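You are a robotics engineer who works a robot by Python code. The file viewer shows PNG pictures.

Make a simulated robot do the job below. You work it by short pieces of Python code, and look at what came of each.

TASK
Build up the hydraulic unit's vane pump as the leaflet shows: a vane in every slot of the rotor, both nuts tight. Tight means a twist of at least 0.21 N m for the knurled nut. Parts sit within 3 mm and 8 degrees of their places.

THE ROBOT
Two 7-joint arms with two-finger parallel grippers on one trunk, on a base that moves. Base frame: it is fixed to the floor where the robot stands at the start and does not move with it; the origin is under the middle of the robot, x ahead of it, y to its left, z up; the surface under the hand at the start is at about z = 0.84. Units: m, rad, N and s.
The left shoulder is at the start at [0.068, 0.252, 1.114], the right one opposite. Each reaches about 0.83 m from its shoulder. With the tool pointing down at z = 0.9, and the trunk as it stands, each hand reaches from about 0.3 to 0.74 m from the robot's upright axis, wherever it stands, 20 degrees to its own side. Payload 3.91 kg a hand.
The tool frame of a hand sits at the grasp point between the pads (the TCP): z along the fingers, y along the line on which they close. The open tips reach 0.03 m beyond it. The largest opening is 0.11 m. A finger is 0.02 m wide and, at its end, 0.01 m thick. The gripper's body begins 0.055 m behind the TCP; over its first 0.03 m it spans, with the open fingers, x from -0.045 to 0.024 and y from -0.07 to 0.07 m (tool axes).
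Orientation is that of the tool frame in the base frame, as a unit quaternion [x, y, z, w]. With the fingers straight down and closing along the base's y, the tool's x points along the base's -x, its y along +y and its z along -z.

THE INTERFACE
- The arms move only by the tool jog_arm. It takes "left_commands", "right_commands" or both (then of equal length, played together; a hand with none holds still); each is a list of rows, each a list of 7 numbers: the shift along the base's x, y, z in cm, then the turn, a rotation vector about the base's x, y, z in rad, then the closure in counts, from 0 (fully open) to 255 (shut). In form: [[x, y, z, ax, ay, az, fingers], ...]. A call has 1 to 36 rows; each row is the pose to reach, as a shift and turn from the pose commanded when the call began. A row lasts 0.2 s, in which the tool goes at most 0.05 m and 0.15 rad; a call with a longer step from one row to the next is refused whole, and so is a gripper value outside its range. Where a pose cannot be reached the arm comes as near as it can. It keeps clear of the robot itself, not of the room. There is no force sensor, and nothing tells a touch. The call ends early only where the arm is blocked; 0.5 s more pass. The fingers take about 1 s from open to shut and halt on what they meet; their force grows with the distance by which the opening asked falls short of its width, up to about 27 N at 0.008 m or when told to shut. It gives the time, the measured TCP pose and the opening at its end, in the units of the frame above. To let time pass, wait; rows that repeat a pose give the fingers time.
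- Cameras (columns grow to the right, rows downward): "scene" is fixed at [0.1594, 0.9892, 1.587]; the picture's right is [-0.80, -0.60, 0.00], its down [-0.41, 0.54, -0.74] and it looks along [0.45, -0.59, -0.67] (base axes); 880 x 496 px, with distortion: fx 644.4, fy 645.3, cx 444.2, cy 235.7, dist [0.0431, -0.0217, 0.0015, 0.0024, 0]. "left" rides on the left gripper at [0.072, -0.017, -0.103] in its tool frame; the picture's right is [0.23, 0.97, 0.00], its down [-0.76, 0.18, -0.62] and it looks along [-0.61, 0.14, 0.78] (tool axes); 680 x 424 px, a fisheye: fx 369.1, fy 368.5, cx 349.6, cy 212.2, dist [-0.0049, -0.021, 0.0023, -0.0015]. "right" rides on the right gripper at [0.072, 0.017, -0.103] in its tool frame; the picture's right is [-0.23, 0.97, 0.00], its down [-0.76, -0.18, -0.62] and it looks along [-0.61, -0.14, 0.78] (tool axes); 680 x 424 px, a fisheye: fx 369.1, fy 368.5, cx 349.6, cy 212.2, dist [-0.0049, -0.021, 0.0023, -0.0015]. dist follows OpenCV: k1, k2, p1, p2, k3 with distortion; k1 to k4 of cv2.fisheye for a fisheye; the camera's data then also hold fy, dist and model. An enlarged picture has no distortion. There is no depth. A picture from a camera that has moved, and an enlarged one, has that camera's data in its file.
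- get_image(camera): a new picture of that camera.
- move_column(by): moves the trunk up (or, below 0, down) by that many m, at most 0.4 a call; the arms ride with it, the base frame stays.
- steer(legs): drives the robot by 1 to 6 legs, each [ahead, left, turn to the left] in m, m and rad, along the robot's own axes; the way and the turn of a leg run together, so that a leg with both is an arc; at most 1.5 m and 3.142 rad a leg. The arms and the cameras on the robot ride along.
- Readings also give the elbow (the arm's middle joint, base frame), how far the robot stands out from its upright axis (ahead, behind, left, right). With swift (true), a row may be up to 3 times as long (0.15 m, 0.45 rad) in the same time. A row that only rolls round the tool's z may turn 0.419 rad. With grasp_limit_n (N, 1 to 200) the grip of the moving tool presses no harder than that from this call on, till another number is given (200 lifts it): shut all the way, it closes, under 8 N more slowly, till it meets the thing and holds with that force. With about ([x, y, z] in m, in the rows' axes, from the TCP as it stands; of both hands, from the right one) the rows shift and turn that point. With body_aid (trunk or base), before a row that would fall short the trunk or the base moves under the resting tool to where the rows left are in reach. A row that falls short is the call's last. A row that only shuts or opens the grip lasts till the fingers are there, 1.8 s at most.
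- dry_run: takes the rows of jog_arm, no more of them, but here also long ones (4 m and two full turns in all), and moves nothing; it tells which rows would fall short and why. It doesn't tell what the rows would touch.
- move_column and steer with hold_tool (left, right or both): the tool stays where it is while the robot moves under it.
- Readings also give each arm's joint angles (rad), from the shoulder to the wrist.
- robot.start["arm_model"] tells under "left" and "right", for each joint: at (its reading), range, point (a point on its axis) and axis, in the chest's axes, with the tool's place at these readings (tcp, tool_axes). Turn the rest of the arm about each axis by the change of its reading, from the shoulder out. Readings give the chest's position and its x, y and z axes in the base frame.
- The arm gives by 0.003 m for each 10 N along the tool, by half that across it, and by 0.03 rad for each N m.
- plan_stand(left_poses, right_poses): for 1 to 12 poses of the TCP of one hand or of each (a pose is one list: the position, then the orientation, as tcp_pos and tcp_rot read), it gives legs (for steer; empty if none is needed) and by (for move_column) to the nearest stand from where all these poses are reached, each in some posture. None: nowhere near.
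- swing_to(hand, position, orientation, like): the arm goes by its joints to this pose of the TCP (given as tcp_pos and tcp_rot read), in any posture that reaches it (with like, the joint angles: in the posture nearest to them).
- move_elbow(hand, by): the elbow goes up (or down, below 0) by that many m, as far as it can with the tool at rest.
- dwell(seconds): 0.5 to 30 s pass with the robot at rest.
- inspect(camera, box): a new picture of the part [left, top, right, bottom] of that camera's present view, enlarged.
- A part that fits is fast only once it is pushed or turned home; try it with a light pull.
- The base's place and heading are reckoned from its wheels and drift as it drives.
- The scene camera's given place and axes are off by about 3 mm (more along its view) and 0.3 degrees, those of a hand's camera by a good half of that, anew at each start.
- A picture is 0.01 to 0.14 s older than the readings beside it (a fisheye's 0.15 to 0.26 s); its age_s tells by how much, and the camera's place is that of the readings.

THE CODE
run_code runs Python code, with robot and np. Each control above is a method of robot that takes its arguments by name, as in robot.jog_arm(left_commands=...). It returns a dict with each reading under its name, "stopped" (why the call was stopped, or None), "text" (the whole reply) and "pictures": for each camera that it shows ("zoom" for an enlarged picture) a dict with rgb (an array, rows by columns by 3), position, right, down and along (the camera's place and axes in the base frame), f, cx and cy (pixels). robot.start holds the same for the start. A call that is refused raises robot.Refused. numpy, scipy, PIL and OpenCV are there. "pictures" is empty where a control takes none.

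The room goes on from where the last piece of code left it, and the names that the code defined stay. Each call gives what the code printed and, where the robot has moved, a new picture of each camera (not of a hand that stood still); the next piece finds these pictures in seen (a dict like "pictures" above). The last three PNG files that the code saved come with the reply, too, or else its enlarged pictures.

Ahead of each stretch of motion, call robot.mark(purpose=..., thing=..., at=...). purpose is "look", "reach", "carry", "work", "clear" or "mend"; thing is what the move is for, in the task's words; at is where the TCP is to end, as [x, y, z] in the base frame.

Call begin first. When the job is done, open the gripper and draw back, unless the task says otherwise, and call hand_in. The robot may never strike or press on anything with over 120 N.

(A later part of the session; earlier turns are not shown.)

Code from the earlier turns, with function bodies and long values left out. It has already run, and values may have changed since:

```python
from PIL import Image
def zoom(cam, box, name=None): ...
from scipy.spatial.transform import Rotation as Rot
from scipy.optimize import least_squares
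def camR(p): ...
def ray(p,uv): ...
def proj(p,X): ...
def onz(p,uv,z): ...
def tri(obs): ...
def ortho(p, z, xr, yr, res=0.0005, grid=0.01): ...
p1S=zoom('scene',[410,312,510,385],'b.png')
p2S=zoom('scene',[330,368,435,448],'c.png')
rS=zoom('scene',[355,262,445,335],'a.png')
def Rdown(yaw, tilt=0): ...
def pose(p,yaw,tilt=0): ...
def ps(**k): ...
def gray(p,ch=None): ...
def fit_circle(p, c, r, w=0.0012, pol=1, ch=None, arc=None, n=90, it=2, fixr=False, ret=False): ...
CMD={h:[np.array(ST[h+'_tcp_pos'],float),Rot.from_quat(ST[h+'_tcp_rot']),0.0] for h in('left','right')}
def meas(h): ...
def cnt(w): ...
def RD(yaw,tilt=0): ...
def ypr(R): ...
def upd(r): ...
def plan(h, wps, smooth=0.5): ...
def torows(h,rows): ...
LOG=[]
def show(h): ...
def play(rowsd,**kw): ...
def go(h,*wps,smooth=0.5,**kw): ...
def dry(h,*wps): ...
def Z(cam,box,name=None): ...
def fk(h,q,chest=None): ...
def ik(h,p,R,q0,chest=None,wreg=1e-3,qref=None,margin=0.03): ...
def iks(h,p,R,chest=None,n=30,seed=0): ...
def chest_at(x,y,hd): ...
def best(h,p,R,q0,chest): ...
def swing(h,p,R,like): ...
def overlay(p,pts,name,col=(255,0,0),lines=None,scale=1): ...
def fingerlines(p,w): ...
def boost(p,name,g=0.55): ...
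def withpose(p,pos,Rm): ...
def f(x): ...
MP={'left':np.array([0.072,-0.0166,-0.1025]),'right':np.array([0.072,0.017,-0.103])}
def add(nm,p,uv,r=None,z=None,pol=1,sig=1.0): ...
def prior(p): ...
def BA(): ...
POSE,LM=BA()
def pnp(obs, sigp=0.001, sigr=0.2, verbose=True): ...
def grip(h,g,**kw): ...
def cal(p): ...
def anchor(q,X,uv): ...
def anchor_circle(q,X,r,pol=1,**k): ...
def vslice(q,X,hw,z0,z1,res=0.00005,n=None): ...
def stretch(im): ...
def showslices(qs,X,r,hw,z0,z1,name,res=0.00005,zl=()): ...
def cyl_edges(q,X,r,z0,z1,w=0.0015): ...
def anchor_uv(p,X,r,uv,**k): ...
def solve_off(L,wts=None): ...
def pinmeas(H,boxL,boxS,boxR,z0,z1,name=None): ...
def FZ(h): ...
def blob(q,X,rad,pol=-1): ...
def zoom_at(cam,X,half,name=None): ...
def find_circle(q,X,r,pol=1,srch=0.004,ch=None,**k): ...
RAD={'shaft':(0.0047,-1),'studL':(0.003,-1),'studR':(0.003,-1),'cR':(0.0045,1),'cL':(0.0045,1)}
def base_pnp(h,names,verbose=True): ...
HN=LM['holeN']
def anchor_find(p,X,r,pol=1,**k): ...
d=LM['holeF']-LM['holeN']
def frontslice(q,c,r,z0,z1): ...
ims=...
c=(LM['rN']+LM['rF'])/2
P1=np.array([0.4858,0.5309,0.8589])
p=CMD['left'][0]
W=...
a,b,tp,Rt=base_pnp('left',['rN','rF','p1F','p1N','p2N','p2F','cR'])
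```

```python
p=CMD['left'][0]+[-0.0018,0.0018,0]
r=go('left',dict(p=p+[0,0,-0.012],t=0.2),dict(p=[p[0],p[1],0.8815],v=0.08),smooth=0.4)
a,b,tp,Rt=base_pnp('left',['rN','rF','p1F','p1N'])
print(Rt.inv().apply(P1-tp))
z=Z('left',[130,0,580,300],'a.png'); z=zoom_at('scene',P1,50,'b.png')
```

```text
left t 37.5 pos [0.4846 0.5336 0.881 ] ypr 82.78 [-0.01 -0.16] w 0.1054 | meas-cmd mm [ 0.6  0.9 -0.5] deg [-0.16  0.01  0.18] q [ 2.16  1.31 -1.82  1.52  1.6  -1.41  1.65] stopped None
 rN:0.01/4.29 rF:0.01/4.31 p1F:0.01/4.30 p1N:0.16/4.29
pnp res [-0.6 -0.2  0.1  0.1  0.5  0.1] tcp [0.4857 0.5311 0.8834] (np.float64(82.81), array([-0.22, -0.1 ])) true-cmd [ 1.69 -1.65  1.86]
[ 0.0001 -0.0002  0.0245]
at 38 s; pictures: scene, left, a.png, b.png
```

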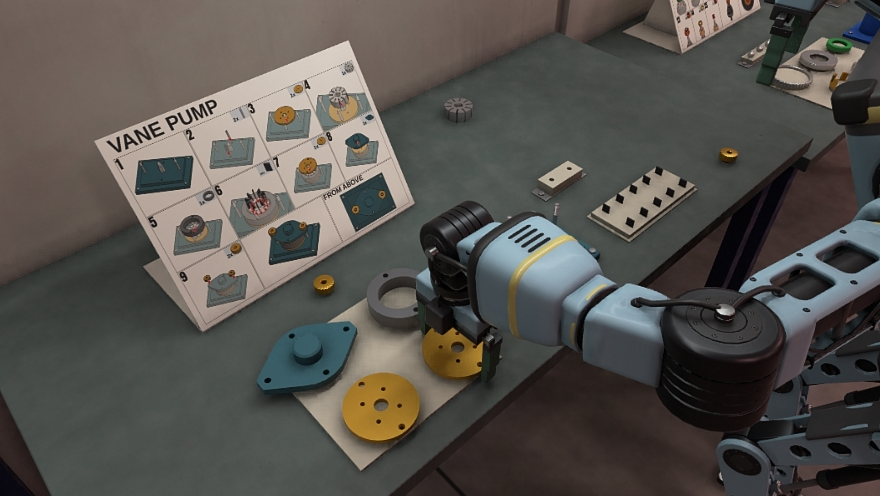

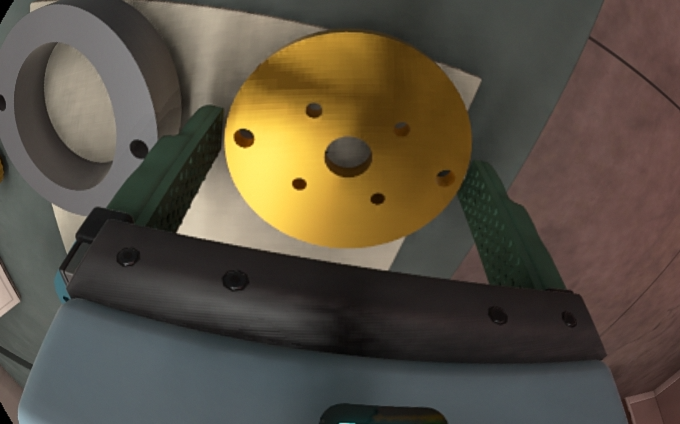

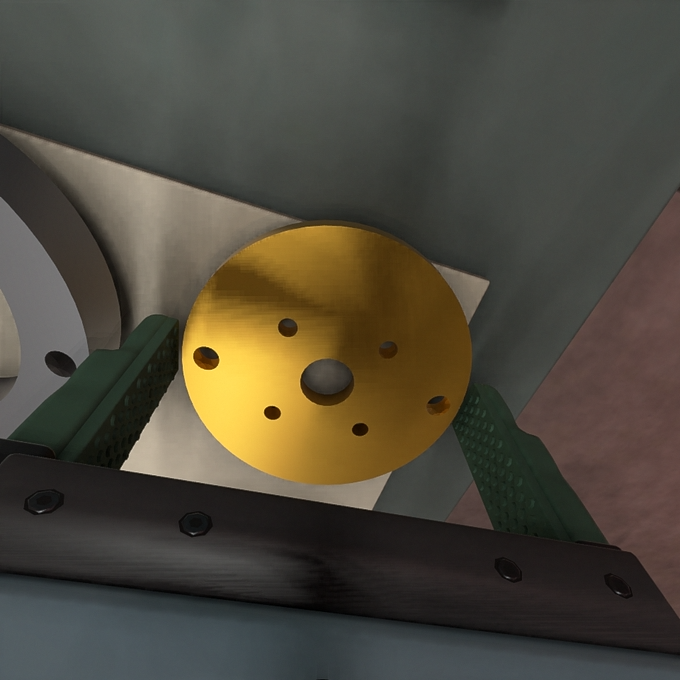

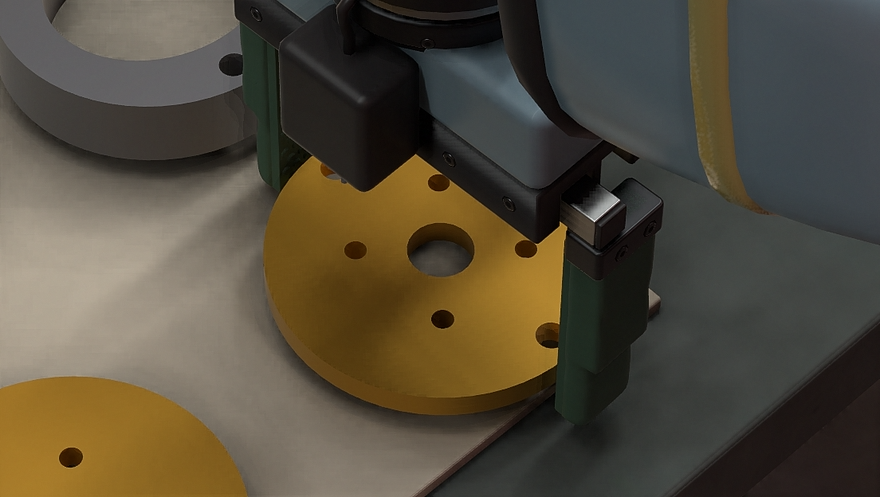

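```python
q=cal(z); q['tcp']=(tp,Rt)
overlay(q,None,'a.png',lines=fingerlines(q,0.1054),scale=2)
im=Image.open('a.png').crop((1000,560,1400,900)).resize((1000,850),Image.LANCZOS); im.save('a.png')
```

```text
at 38 s; pictures: a.png
```

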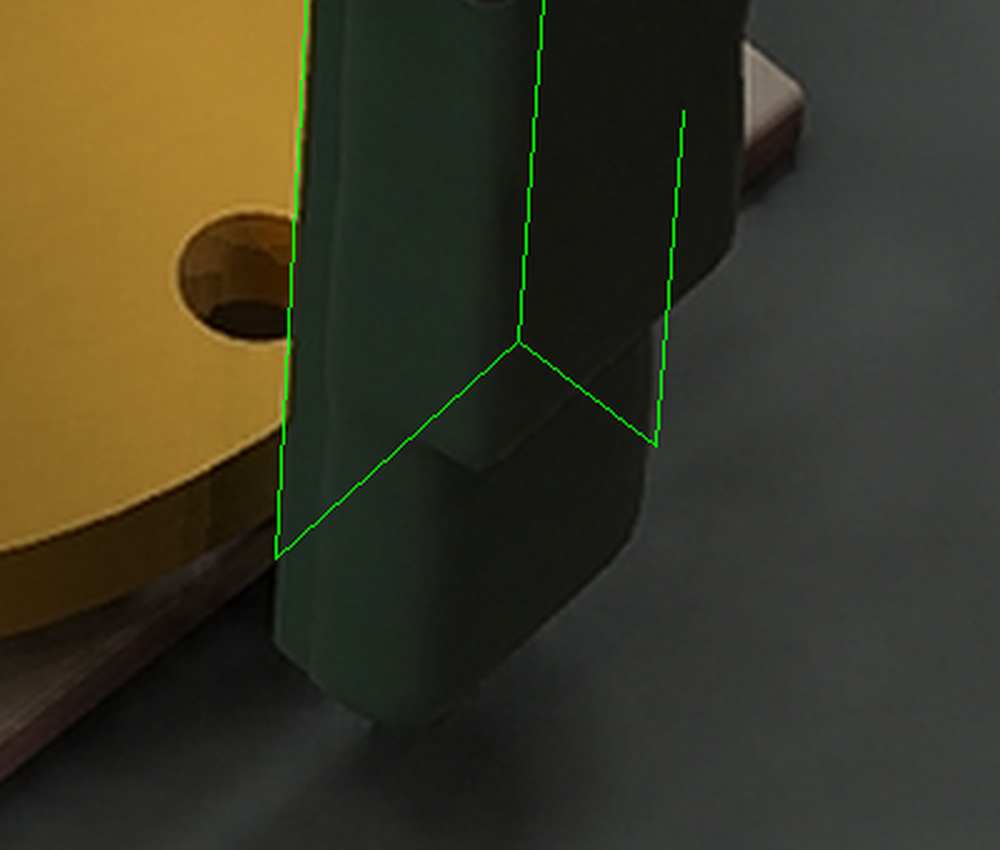

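```python
fa=Z('left',[430,140,530,240]); fb=Z('left',[170,85,270,185])
qa=withpose(fa,a,b); qb=withpose(fb,a,b)
for qq,nm in((qa,'a.png'),(qb,'b.png')):
    qq['tcp']=(tp,Rt); qq['rgb']=stretch(qq['rgb'])
    ang=np.linspace(0,2*np.pi,200); circ=P1+0.05*np.stack([np.cos(ang),np.sin(ang),0*ang],1)
    overlay(qq,None,nm,lines=fingerlines(qq,0.1054)+[circ])
zs2=zoom_at('scene',P1+[0,0,0.01],42); q=cal(zs2); q['tcp']=(tp,Rt); q['rgb']=stretch(q['rgb'])
overlay(q,None,'c.png',lines=fingerlines(q,0.1054)+[circ],scale=2)
```

```text
at 38 s; pictures: a.png, b.png, c.png
```

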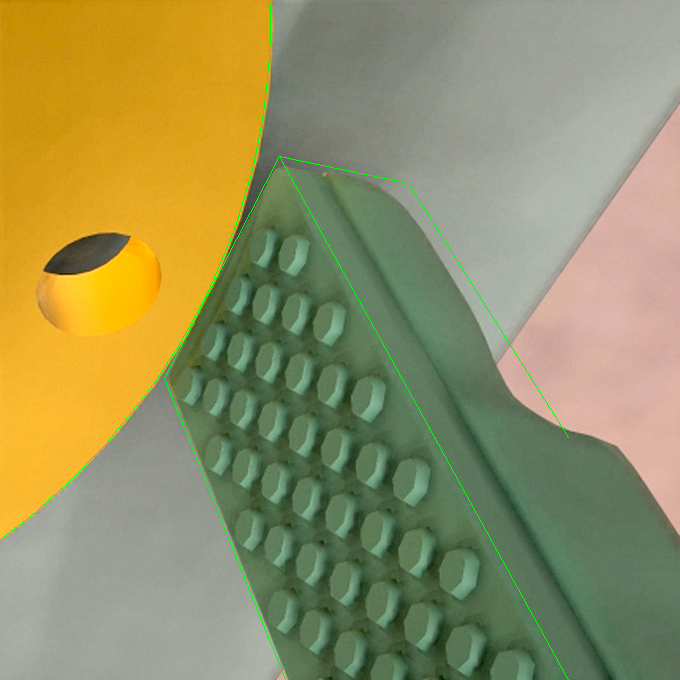

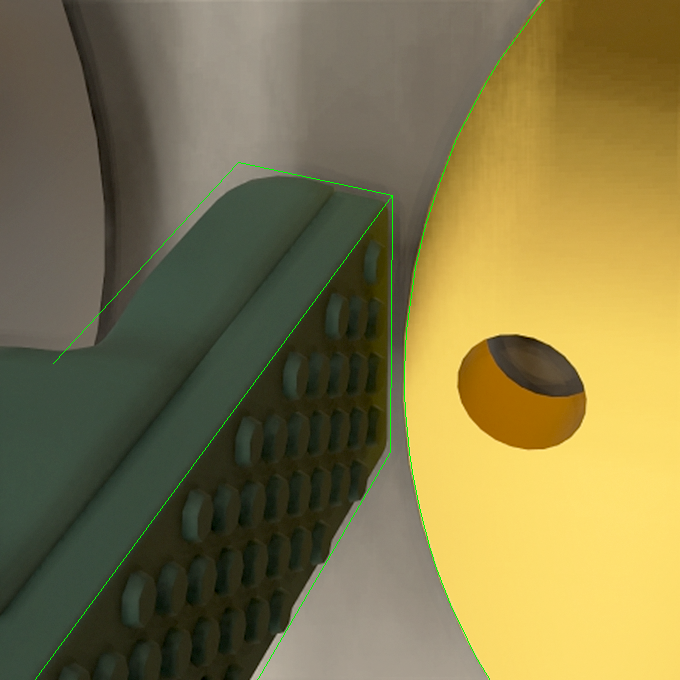

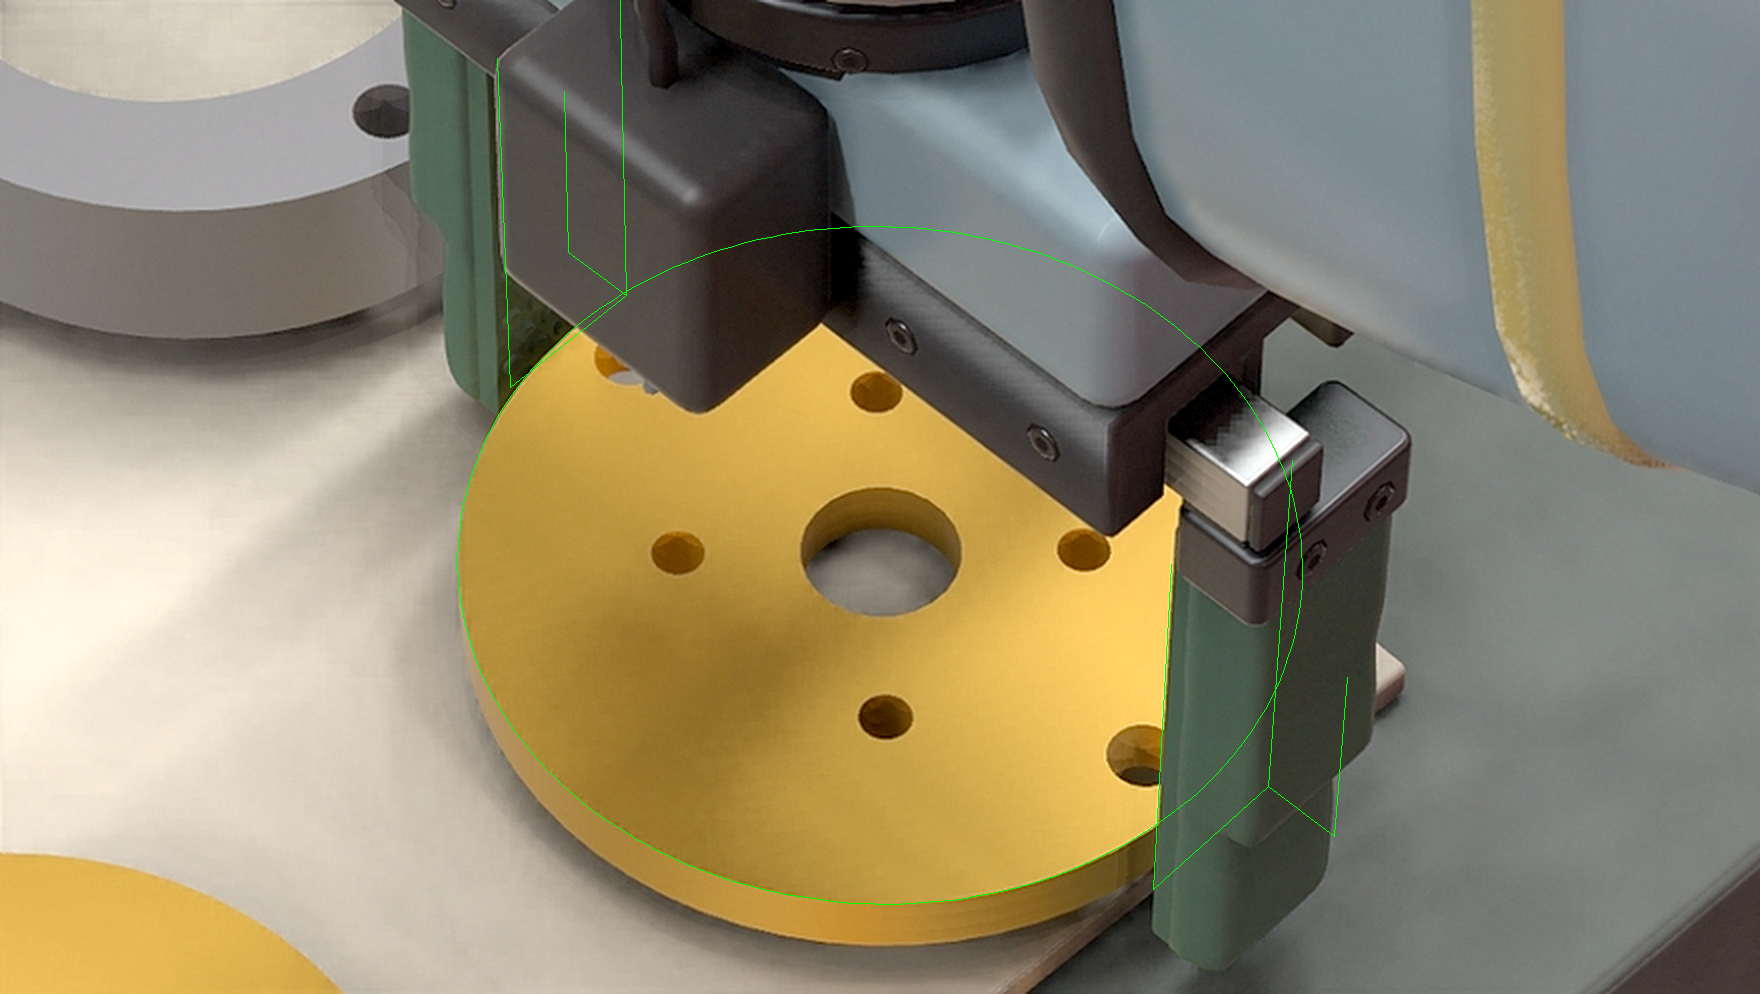

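```python
X,e=tri([(withpose(fa,a,b),(167,380)),(cal(zs2),(1153/2,932/2))]); print('corner in tool',Rt.inv().apply(X-tp),e)
MP['left']=np.array([0.0740,-0.0168,-0.1050]); MP['right']=np.array([0.0737,0.0168,-0.1035])
POSE,LM=BA()
for k in ('holeN','holeF','studL','studR','shaft','p1N','p1F','rN','rF','rackNR'): print(k,LM[k])
P1=(LM['p1N']+LM['p1F'])/2
a,b,tp,Rt=base_pnp('left',['rN','rF','p1F','p1N'])
X,e=tri([(withpose(fa,a,b),(167,380)),(cal(zs2),(1153/2,932/2))]); print('corner in tool',Rt.inv().apply(X-tp),e)
print('plate top in tool',Rt.inv().apply(P1-tp))
```

```text
corner in tool [-0.0124  0.0549  0.0338] [np.float64(0.05), np.float64(0.05)]
rms 0.4410884139125957
R0 [0.56 0.39 0.21] [-0.13  0.07  0.01]
S [-1.73  0.46 -1.07] [ 0.06 -0.06  0.03]
L1 [0.13 0.53 0.28] [ 0.06 -0.13 -0.02]
L2 [-0.57 -0.96 -1.18] [-0.06  0.07  0.01]
L0 [-0.   -0.1   0.57] [-0.01 -0.22  0.  ]
holeN [0.4641 0.3222 0.8695]
holeF [0.5468 0.3073 0.8694]
studL [0.5166 0.3778 0.9309]
studR [0.4941 0.2519 0.931 ]
shaft [0.5054 0.3148 0.9156]
p1N [0.4422 0.5361 0.8615]
p1F [0.5256 0.5253 0.8615]
rN [0.5645 0.523  0.8776]
rF [0.6448 0.4982 0.8775]
rackNR [ 0.3615 -0.0358  0.8516]
 rN:0.01/4.27 rF:0.01/4.30 p1F:0.01/4.29 p1N:0.03/4.30
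pnp res [-0.6  0.1  0.2 -0.2  0.6  0.3 -0.  -0.3] tcp [0.4838 0.533  0.8832] (np.float64(82.81), array([-0.15, -0.07])) true-cmd [-0.19  0.32  1.72]
corner in tool [-0.0102  0.0546  0.031 ] [np.float64(0.07), np.float64(0.07)]
plate top in tool [ 0.0022 -0.0004  0.0217]
at 38 s; pictures: 173_zoom.png, 174_zoom.png, 175_zoom.png
```

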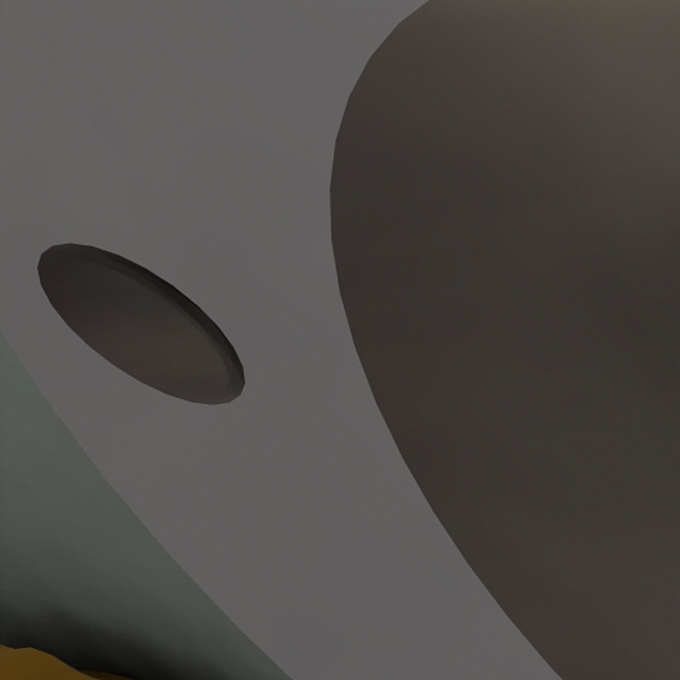

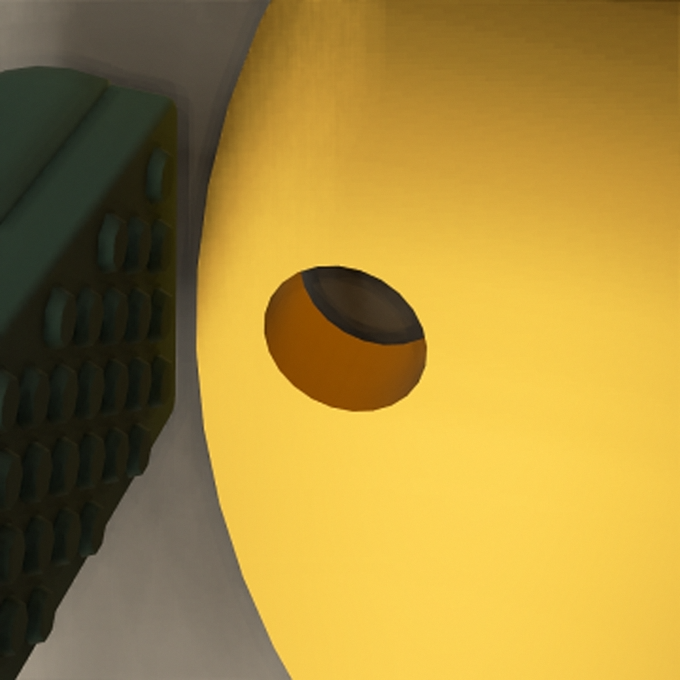

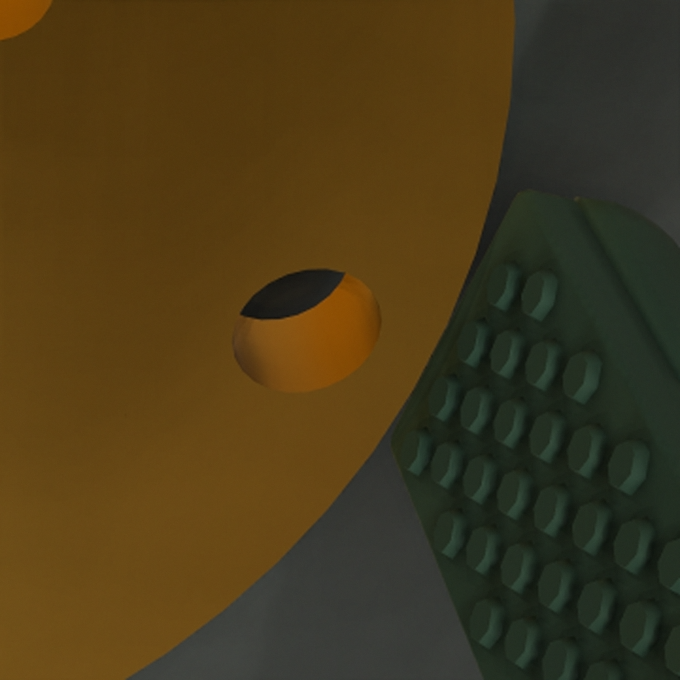

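```python
PC=(LM['holeN']+LM['holeF'])/2; d=LM['holeF']-LM['holeN']; PY=np.degrees(np.arctan2(d[1],d[0])); print(PC,PY)
p=CMD['left'][0]+[0,0,0.0015]; R=CMD['left'][1]
r=play({'left':[[p,R,CMD['left'][2]],[p,R,255.]]})
robot.mark(purpose='carry',thing='lower side plate',at=[0.5054,0.3148,0.9005])
# plate centre is 2.2 mm towards the camera from the TCP; underside 0.031 below the TCP
tg=PC-RD(PY+90).apply([0.0022,0,0])
r=go('left',dict(p=[p[0],p[1],0.975],v=0.12),dict(p=[tg[0],tg[1],0.975],R=RD(PY+90),v=0.18),dict(p=[tg[0],tg[1],0.9505],v=0.06))
z=zoom_at('scene',PC+[0,0,0.05],50,'b.png')
```

```text
[0.5055 0.3148 0.8695] -10.19210311733499
left t 38.6 pos [0.4839 0.5322 0.8834] ypr 82.78 [-0.01 -0.16] w 0.0983 | meas-cmd mm [-0.1 -0.5  0.4] deg [-0.16  0.01  0.18] q [ 2.16  1.31 -1.82  1.52  1.6  -1.42  1.65] stopped None
left t 41.9 pos [0.5067 0.3164 0.9503] ypr 79.86 [0. 0.] w 0.0983 | meas-cmd mm [ 0.85 -0.53 -0.2 ] deg [0.   0.   0.05] q [ 2.3   1.   -1.81  1.81  1.69 -1.5   2.19] stopped None
at 42 s; pictures: scene, left, b.png
```

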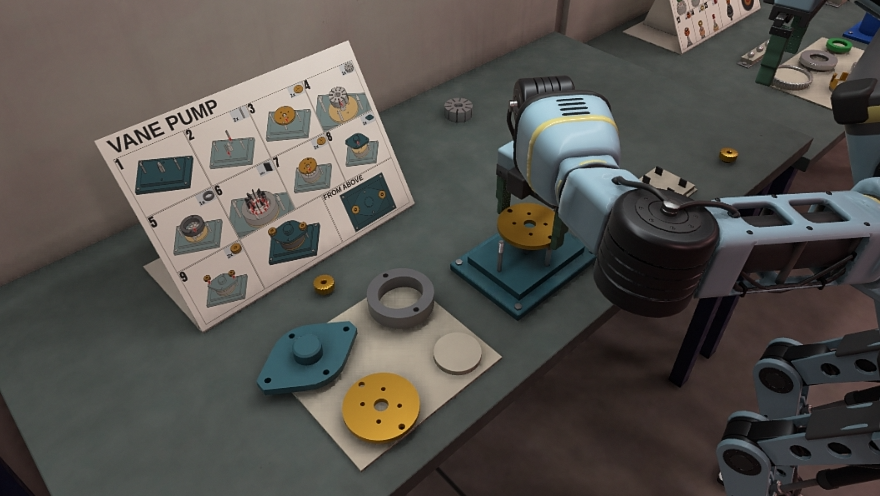

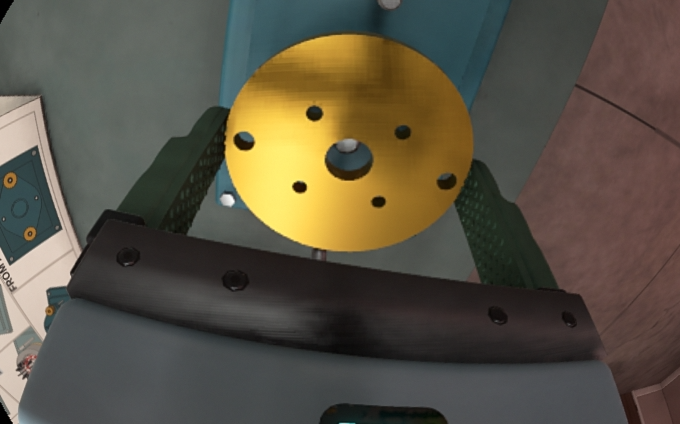

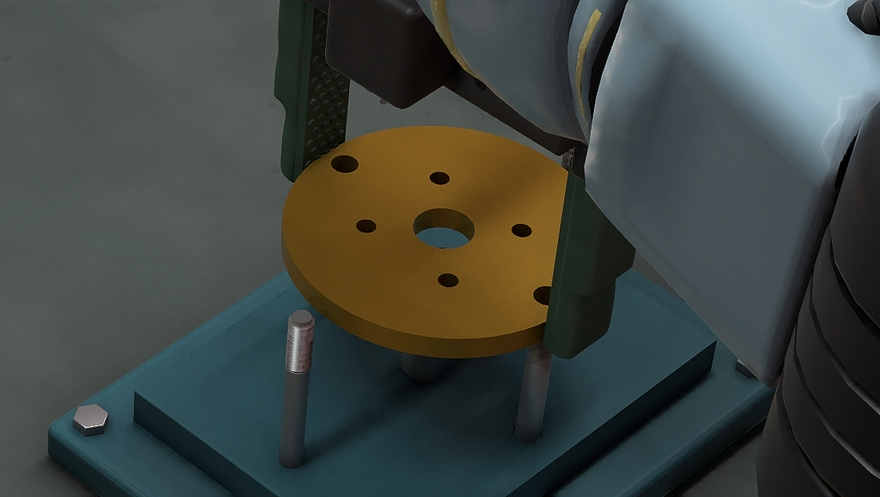

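```python
Up=np.array([np.cos(np.radians(PY)),np.sin(np.radians(PY)),0]); Vp=np.array([-Up[1],Up[0],0])
for k in('cornNL','cornNR','boltNL','boltNR','boltFL','boltFR','studL','studR','shaft'): d=LM[k]-PC; print(k,np.round([d@Up*1e3,d@Vp*1e3,d[2]*1e3],2))
hs=zoom_at('scene',PC+[0,0,0.04],42,'a.png'); hr=zoom_at('right',PC+[0,0,0.03],65,'b.png'); hl=Z('left',[190,0,520,270],'c.png')
```

```text
cornNL [-55.93  77.71  -0.18]
cornNR [-55.85 -77.51  -0.38]
boltNL [-64.4   89.2  -10.43]
boltNR [-64.11 -89.   -10.53]
boltFL [ 63.62  89.11 -10.67]
boltFR [ 63.85 -89.23  -9.79]
studL [-0.23 64.01 61.41]
studR [ -0.08 -63.93  61.52]
shaft [-0.06 -0.   46.12]
at 42 s; pictures: a.png, b.png, c.png
```

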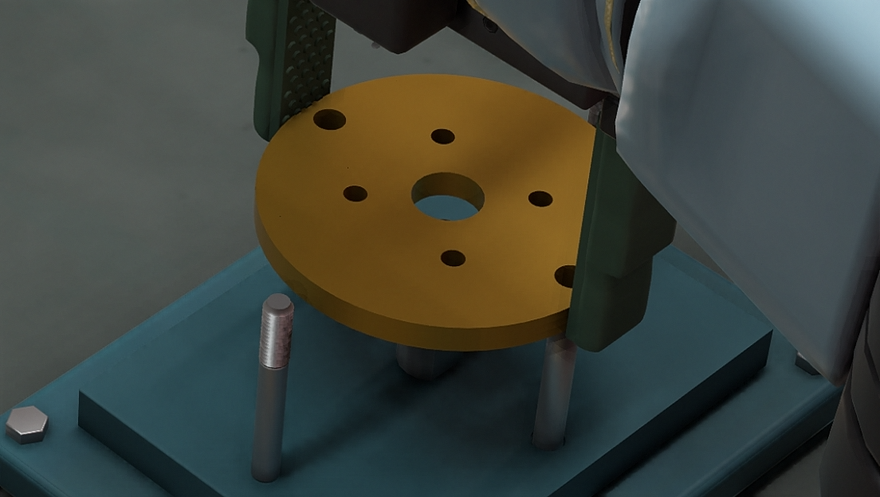

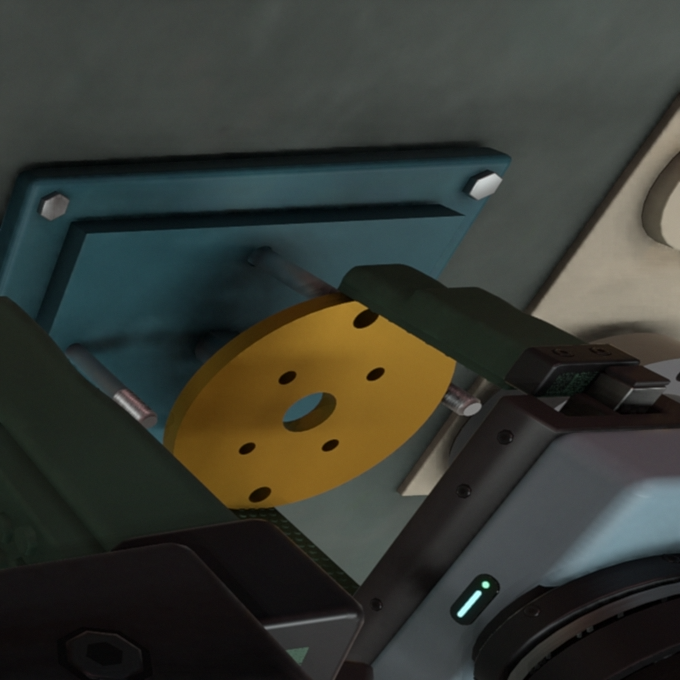

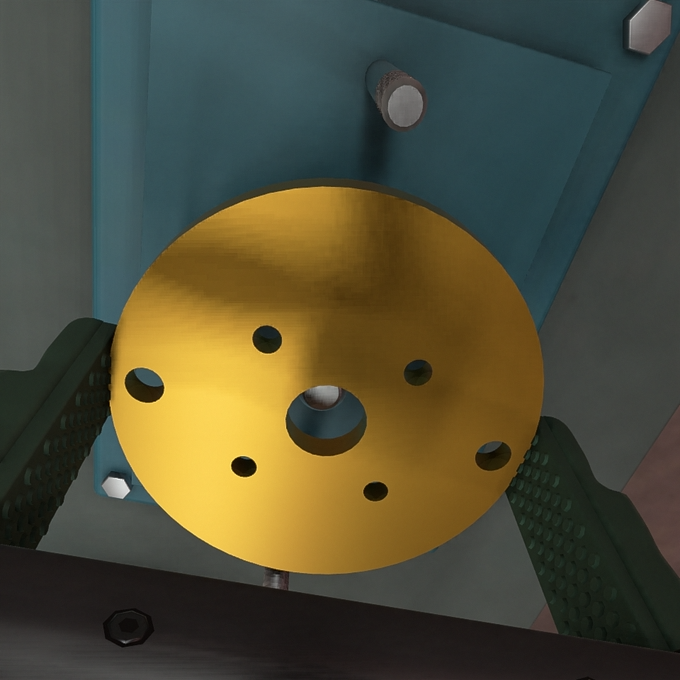

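```python
q=cal(p1S); yaw1=np.arctan2(*(LM['p1F']-LM['p1N'])[1::-1])
for an in (45,135,225,315):
    c,rr,e=find_circle(q,P1+0.024*np.array([np.cos(yaw1+np.radians(an)),np.sin(yaw1+np.radians(an)),0]),0.003); d=c-P1; print(round(np.hypot(*d[:2])*1e3,2),round(np.degrees(np.arctan2(d[1],d[0])-yaw1),1),round(rr*1e3,2),round(e,3))
k=0.024*np.sqrt(.5)
PLATE=[((0.042,0,0),0.00435,1),((-0.042,0,0),0.00435,1),((k,k,0),0.003,1),((k,-k,0),0.003,1),((-k,k,0),0.003,1),((-k,-k,0),0.003,1),((0,0,0),0.05,0)]
def partfit(pics,model,c0,yaw0,static={},auto=(),sigt=0.5,sigz=0.01,manual={},srch=0.004,draw=None,camsig=(0.002,0.25)):
    """pics: list of pictures (one station per camera); static: {i:[(X,uv)]}; auto: names of round landmarks"""
    cams=[c for c in dict.fromkeys(p['cam'] for p in pics) if c!='scene']; pri={p['cam']:prior(p) for p in pics if p['cam']!='scene'}
    def campose(x,p):
        if p['cam']=='scene': return cal(p)
        j=6+6*cams.index(p['cam']); a,R,_,_=pri[p['cam']]
        return withpose(p,a+x[j:j+3]*1e-3,(Rot.from_rotvec(x[j+3:j+6]*1e-3)*R).as_matrix())
    def part(x): return np.array(c0)+x[:3]*1e-3,Rot.from_rotvec([x[3]*1e-3,x[4]*1e-3,0])*Rot.from_euler('z',np.radians(yaw0)+x[5]*1e-3)
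    x=np.zeros(6+6*len(cams))
    for it in range(3):
        obs=[]; c,R=part(x)
        for i,p in enumerate(pics):
            q=campose(x,p); H,W=p['rgb'].shape[:2]
            def look(X,r,pol,tag,loc):
                uv=proj(q,X)[0]
                if not(0<uv[0]<W and 0<uv[1]<H): return
                try: cc,rr,e=find_circle(q,X,r,pol,srch=srch if it==0 else 0.0015)
                except Exception: return
                if e<(0.07 if r<0.02 else 0.15) and abs(rr-r)<0.0002+0.02*r: obs.append((p,loc,proj(q,cc)[0],tag,0.5 if r<0.02 else 1.5))
            for j,(l,r,pol) in enumerate(model): look(c+R.apply(l),r,pol,j,np.array(l,float))
            for l,uv in manual.get(i,[]): obs.append((p,np.array(l,float),np.array(uv,float),99,1.0))
            if p['cam']!='scene':
                for n in auto: look(LM[n],*RAD.get(n,(0.00435,1)),n,LM[n])
                for n,uv in static.get(i,[]): obs.append((p,LM[n],np.array(uv,float),n,1.0))
        def f(x):
            c,R=part(x); qs={id(p):campose(x,p) for p in pics}
            r=[(proj(qs[id(p)],l if isinstance(t,str) else c+R.apply(l))[0]-uv)/sg for p,l,uv,t,sg in obs]
            pr=[x[:2]/20,[x[2]*1e-3/sigz],x[3:5]*1e-3/np.radians(sigt),[x[5]/200]]+[np.r_[x[6+6*j:9+6*j]*1e-3/camsig[0],x[9+6*j:12+6*j]*1e-3/np.radians(camsig[1])] for j in range(len(cams))]
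            return np.concatenate(r+pr)
        s=least_squares(f,x,loss='soft_l1',f_scale=1.5); x=s.x
    e=np.linalg.norm(s.fun[:2*len(obs)].reshape(-1,2),axis=1); sd=np.sqrt(np.diag(np.linalg.inv(s.jac.T@s.jac)))
    print(' '.join(f"{o[0]['cam'][0]}{o[3]}:{v:.1f}" for o,v in zip(obs,e)))
    c,R=part(x); yaw=yaw0+np.degrees(x[5]*1e-3)
    print('part',c,'yaw',round(yaw,2),'tilt(rx,ry)',np.round(np.degrees(x[3:5]*1e-3),2),'sd mm',np.round(sd[:3],2),'sd deg',np.round(np.degrees(sd[3:6]*1e-3),2))
    return c,yaw,x[3:5]*1e-3,[campose(x,p) for p in pics]
c,yaw,tl,qs=partfit([hs,hr,hl],PLATE,PC+[0,0,0.058],PY,static={1:[('boltNR',(55,206)),('boltNL',(486,185)),('cornNR',(86,234)),('cornNL',(465,214))],2:[('boltFL',(117,488)),('boltNR',(650,27)),('cornNR',(611,73))]},auto=('studL','studR'),sigt=2)
print('offset mm',np.round((c-PC)*1e3,2),'dyaw',yaw-PY)
```

```text
24.0 45.0 3.16 0.01
24.01 135.0 3.16 0.009
24.02 -135.0 3.16 0.012
23.99 -45.0 3.16 0.011
s0:1.1 s2:0.8 s3:0.8 s4:0.8 s5:0.7 r0:0.5 r1:0.6 r2:0.3 r3:0.2 r4:0.3 r5:0.1 r6:0.6 rstudL:0.9 rboltNR:1.4 rboltNL:0.7 rcornNR:0.9 rcornNL:1.6 l0:1.9 l1:2.5 l2:0.5 l3:1.2 l4:1.0 l5:2.6 l6:0.3 lstudR:4.1 lboltFL:1.4 lboltNR:0.9 lcornNR:1.6
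part [0.5049 0.3156 0.9289] yaw -10.33 tilt(rx,ry) [0.2  0.11] sd mm [0.08 0.1  0.11] sd deg [0.22 0.14 0.1 ]
offset mm [-0.54  0.79 59.4 ] dyaw -0.1331791056782432
at 42 s; pictures: none, as the robot has not moved
```

```python
PLATE=[(l,0.00316 if r==0.003 else r,pol) for l,r,pol in PLATE]
p=CMD['left'][0]+[0.00054,-0.0008,0]
r=go('left',dict(p=p+[0,0,-0.003],R=Rot.from_euler('z',0.002)*CMD['left'][1],t=0.2),dict(p=p+[0,0,-0.0125],v=0.02),smooth=0.3)
hs=zoom_at('scene',PC+[0,0,0.035],42,'a.png'); hr=zoom_at('right',PC+[0,0,0.03],65); hl=Z('left',[190,0,520,270],'c.png')
c,yaw,tl,qs=partfit([hs,hr],PLATE,PC+[0,0,0.047],PY,static={1:[('boltNR',(55,206)),('boltNL',(486,185))]},auto=('studL','studR'),sigt=2)
print('offset mm',np.round((c-PC)*1e3,2),'dyaw',yaw-PY)
```

```text
left t 43.2 pos [0.5072 0.3169 0.9379] ypr 79.86 [0. 0.] w 0.0983 | meas-cmd mm [ 0.81  0.77 -0.1 ] deg [ 0.    0.   -0.06] q [ 2.28  0.99 -1.82  1.81  1.67 -1.48  2.19] stopped None
s0:0.1 s2:0.0 s3:0.1 s4:0.1 s5:0.1 s6:0.6 r0:0.2 r1:0.3 r2:0.1 r3:0.3 r4:0.4 r5:0.1 r6:0.7 rstudR:0.2 rboltNR:0.3 rboltNL:0.4
part [0.5056 0.3156 0.9171] yaw -10.27 tilt(rx,ry) [0.19 0.  ] sd mm [0.09 0.12 0.13] sd deg [0.24 0.17 0.13]
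offset mm [ 0.09  0.84 47.63] dyaw -0.07624673808808247
at 43 s; pictures: scene, left, a.png, c.png
```

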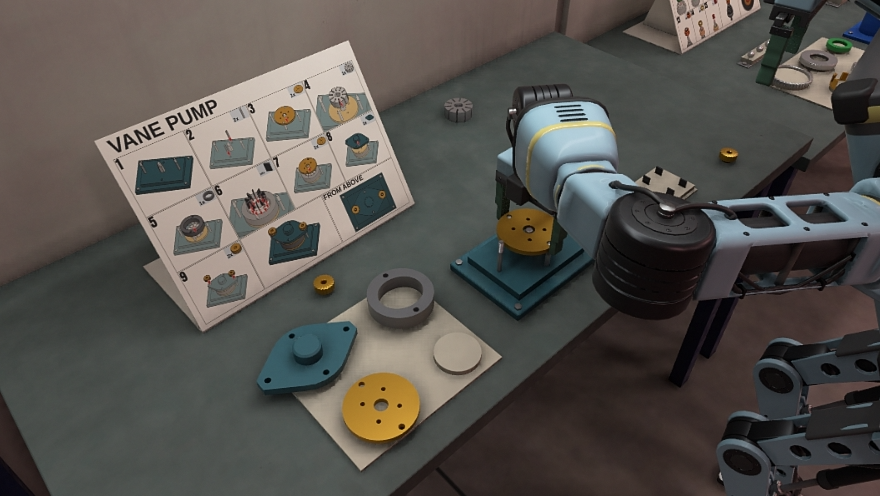

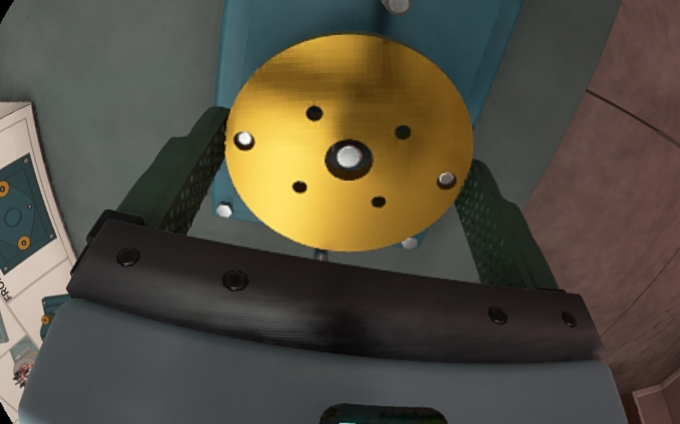

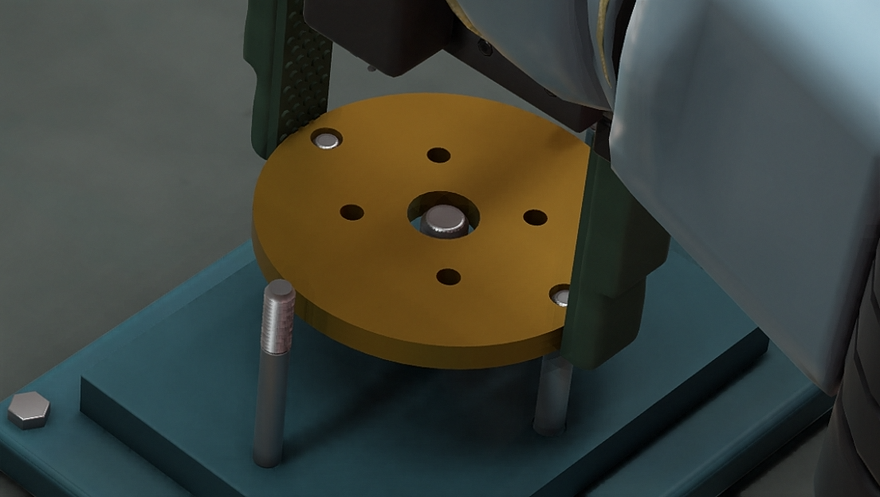

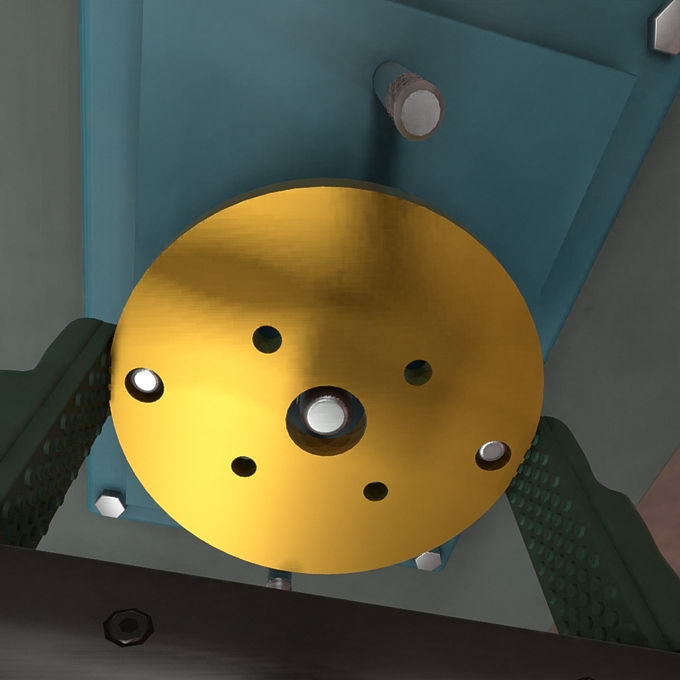

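```python
p=CMD['left'][0]+[0,-0.0007,0]
r=go('left',dict(p=p+[0,0,-0.003],t=0.2),dict(p=p+[0,0,-0.016],v=0.025),smooth=0.3)
hs=zoom_at('scene',PC+[0,0,0.03],42,'a.png'); hr=zoom_at('right',PC+[0,0,0.03],65)
c,yaw,tl,qs=partfit([hs,hr],PLATE,PC+[0,0,0.032],PY,static={1:[('boltNR',(55,206)),('boltNL',(486,185))]},auto=('studL','studR'),sigt=2)
print('offset mm',np.round((c-PC)*1e3,2),'dyaw',yaw-PY)
```

```text
left t 44.6 pos [0.5074 0.3152 0.9308] ypr 79.86 [0.1  0.23] w 0.0983 | meas-cmd mm [ 1.01 -0.23  8.8 ] deg [ 0.23 -0.1  -0.06] q [ 2.26  0.99 -1.82  1.8   1.65 -1.47  2.2 ] stopped None
s2:0.1 s3:0.2 s4:0.2 s5:0.4 r2:0.1 r3:0.5 r4:0.8 r5:0.8 rboltNR:3.0 rboltNL:3.4
part [0.5059 0.314  0.91  ] yaw -10.23 tilt(rx,ry) [ 0.48 -0.22] sd mm [0.15 0.26 0.27] sd deg [0.26 0.27 0.17]
offset mm [ 0.45 -0.75 40.58] dyaw -0.03689963225049375
at 45 s; pictures: scene, left, a.png
```

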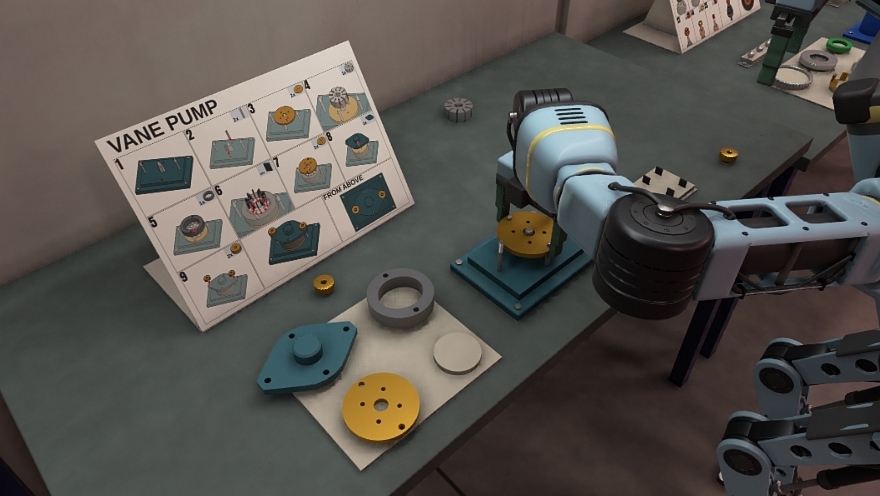

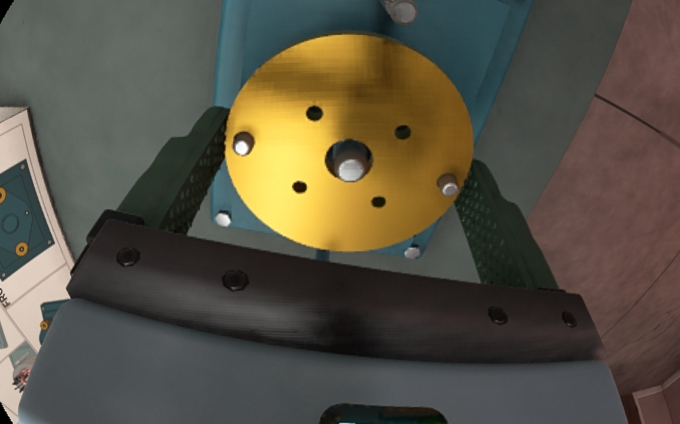

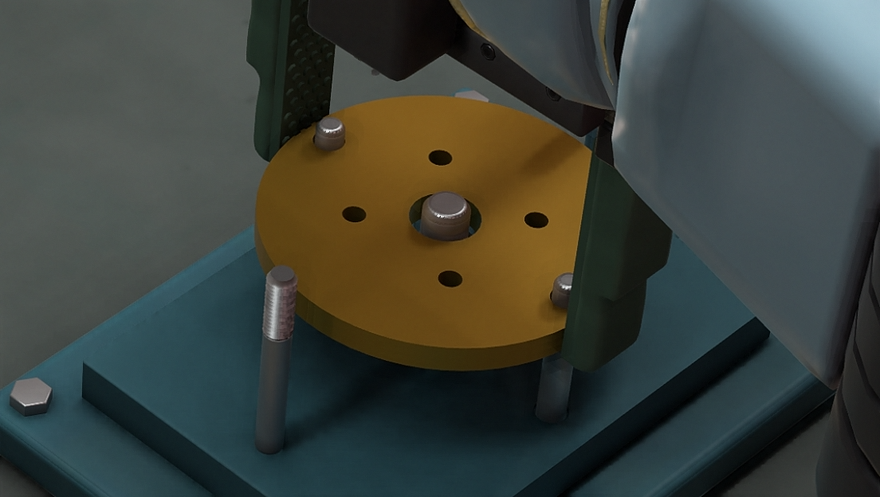

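```python
hl=Z('left',[190,0,520,270],'a.png'); hr=Z('right',[530,85,660,205],'b.png'); hl2=Z('left',[310,120,390,200],'c.png')
PL2=PLATE+[((0,0,0),0.0095,0)]
c,yaw,tl,qs=partfit([hs],PL2,PC+[0,0,0.040],PY,sigt=2,sigz=0.00005)
print('offset mm',np.round((c-PC)*1e3,2),'dyaw',yaw-PY)
```

```text
s2:0.1 s3:0.1 s4:0.0 s5:0.1 s7:0.0
part [0.5062 0.3134 0.9095] yaw -10.24 tilt(rx,ry) [ 0.36 -0.19] sd mm [0.07 0.1  0.05] sd deg [0.31 0.34 0.22]
offset mm [ 0.79 -1.35 40.  ] dyaw -0.05116819199586864
at 45 s; pictures: a.png, b.png, c.png
```

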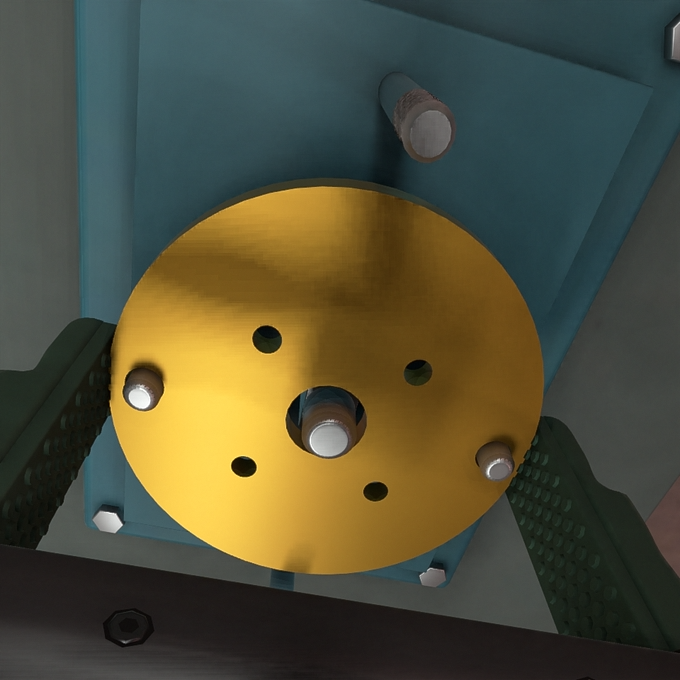

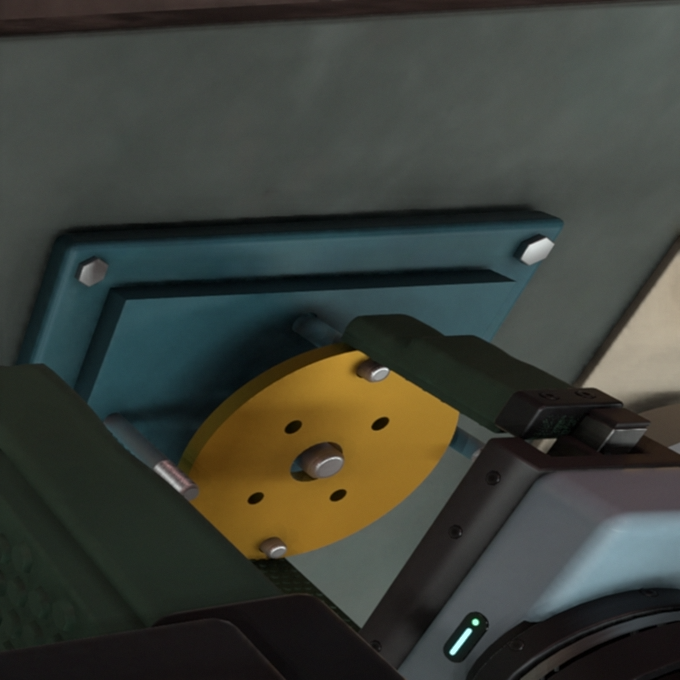

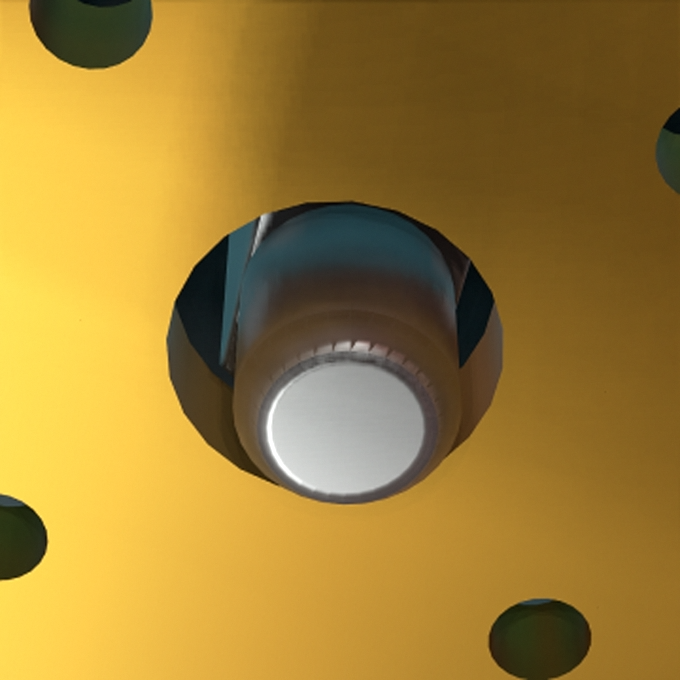

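```python
RAD['shaft']=(0.0048,-1)
c,yaw,tl,qs=partfit([hs,hr,hl],PL2,PC+[0,0,0.040],PY,static={1:[('boltNR',(93,271)),('boltNL',(537,249)),('cornNR',(127,299)),('cornNL',(516,281)),('shaft',(330,465))],2:[('boltFL',(109,519)),('cornNR',(654,87)),('shaft',(328,440)),('studR',(431,133))]},sigt=2)
print('offset mm',np.round((c-PC)*1e3,2),'dyaw',yaw-PY)
for h,pc,Rc,pm,Rm in LOG[-6:]: print(np.round(pc*1e3,2),np.round((pm-pc)*1e3,2))
```

```text
s2:0.2 s3:0.4 s4:0.2 s5:0.2 s7:0.2 r2:0.4 r3:0.3 r4:0.2 r5:0.3 r7:0.3 rboltNR:0.5 rboltNL:0.8 rcornNR:0.4 rcornNL:0.2 rshaft:2.1 l2:0.3 l3:0.6 l4:0.3 l5:0.6 l6:0.6 l7:0.0 lboltFL:1.0 lcornNR:0.4 lshaft:0.7 lstudR:0.6
part [0.5061 0.3137 0.9097] yaw -10.22 tilt(rx,ry) [ 0.34 -0.29] sd mm [0.07 0.09 0.1 ] sd deg [0.22 0.22 0.12]
offset mm [ 0.69 -1.11 40.25] dyaw -0.024140626932377174
[485.8 530.9 922. ] [-0.7  1.8 -0.9]
[484.  532.7 881.5] [ 0.6  0.9 -0.5]
[484.  532.7 883. ] [-0.1 -0.5  0.4]
[505.85 316.93 950.5 ] [ 0.85 -0.53 -0.2 ]
[506.39 316.13 938.  ] [ 0.81  0.77 -0.1 ]
[506.39 315.43 922.  ] [ 1.01 -0.23  8.8 ]
at 45 s; pictures: none, as the robot has not moved
```

```python
robot.mark(purpose='mend',thing='lower side plate',at=[0.5054,0.3148,0.9005])
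p=CMD['left'][0]
r=go('left',dict(p=p+[-0.0003,0.0006,0.0075],t=0.3),smooth=0.3)
def platemeas(z,name=None):
    hs=zoom_at('scene',PC+[0,0,0.03],42,name); hr=Z('right',[530,85,660,205])
    c,yaw,tl,qs=partfit([hs,hr],PL2,PC+[0,0,z],PY,static={1:[('boltNR',(93,271)),('boltNL',(537,249)),('cornNR',(127,299)),('cornNL',(516,281))]},sigt=2)
    print('offset mm',np.round((c-PC)*1e3,2),'dyaw',yaw-PY); return c
c=platemeas(0.040,'a.png')
```

```text
left t 45.4 pos [0.5073 0.3154 0.9308] ypr 79.86 [-0.07  0.09] w 0.0983 | meas-cmd mm [ 1.21 -0.63  1.3 ] deg [ 0.09  0.07 -0.06] q [ 2.26  0.99 -1.81  1.81  1.66 -1.47  2.19] stopped None
s2:0.2 s3:0.0 s4:0.1 s5:0.0 s7:0.1 r2:0.2 r3:0.4 r4:0.3 r5:0.1 r7:0.1 rboltNR:0.6 rboltNL:0.6 rcornNR:0.2 rcornNL:0.4
part [0.5058 0.3141 0.9101] yaw -10.26 tilt(rx,ry) [ 0.45 -0.14] sd mm [0.11 0.19 0.19] sd deg [0.25 0.26 0.16]
offset mm [ 0.35 -0.63 40.6 ] dyaw -0.06776789602050926
at 45 s; pictures: scene, a.png
```

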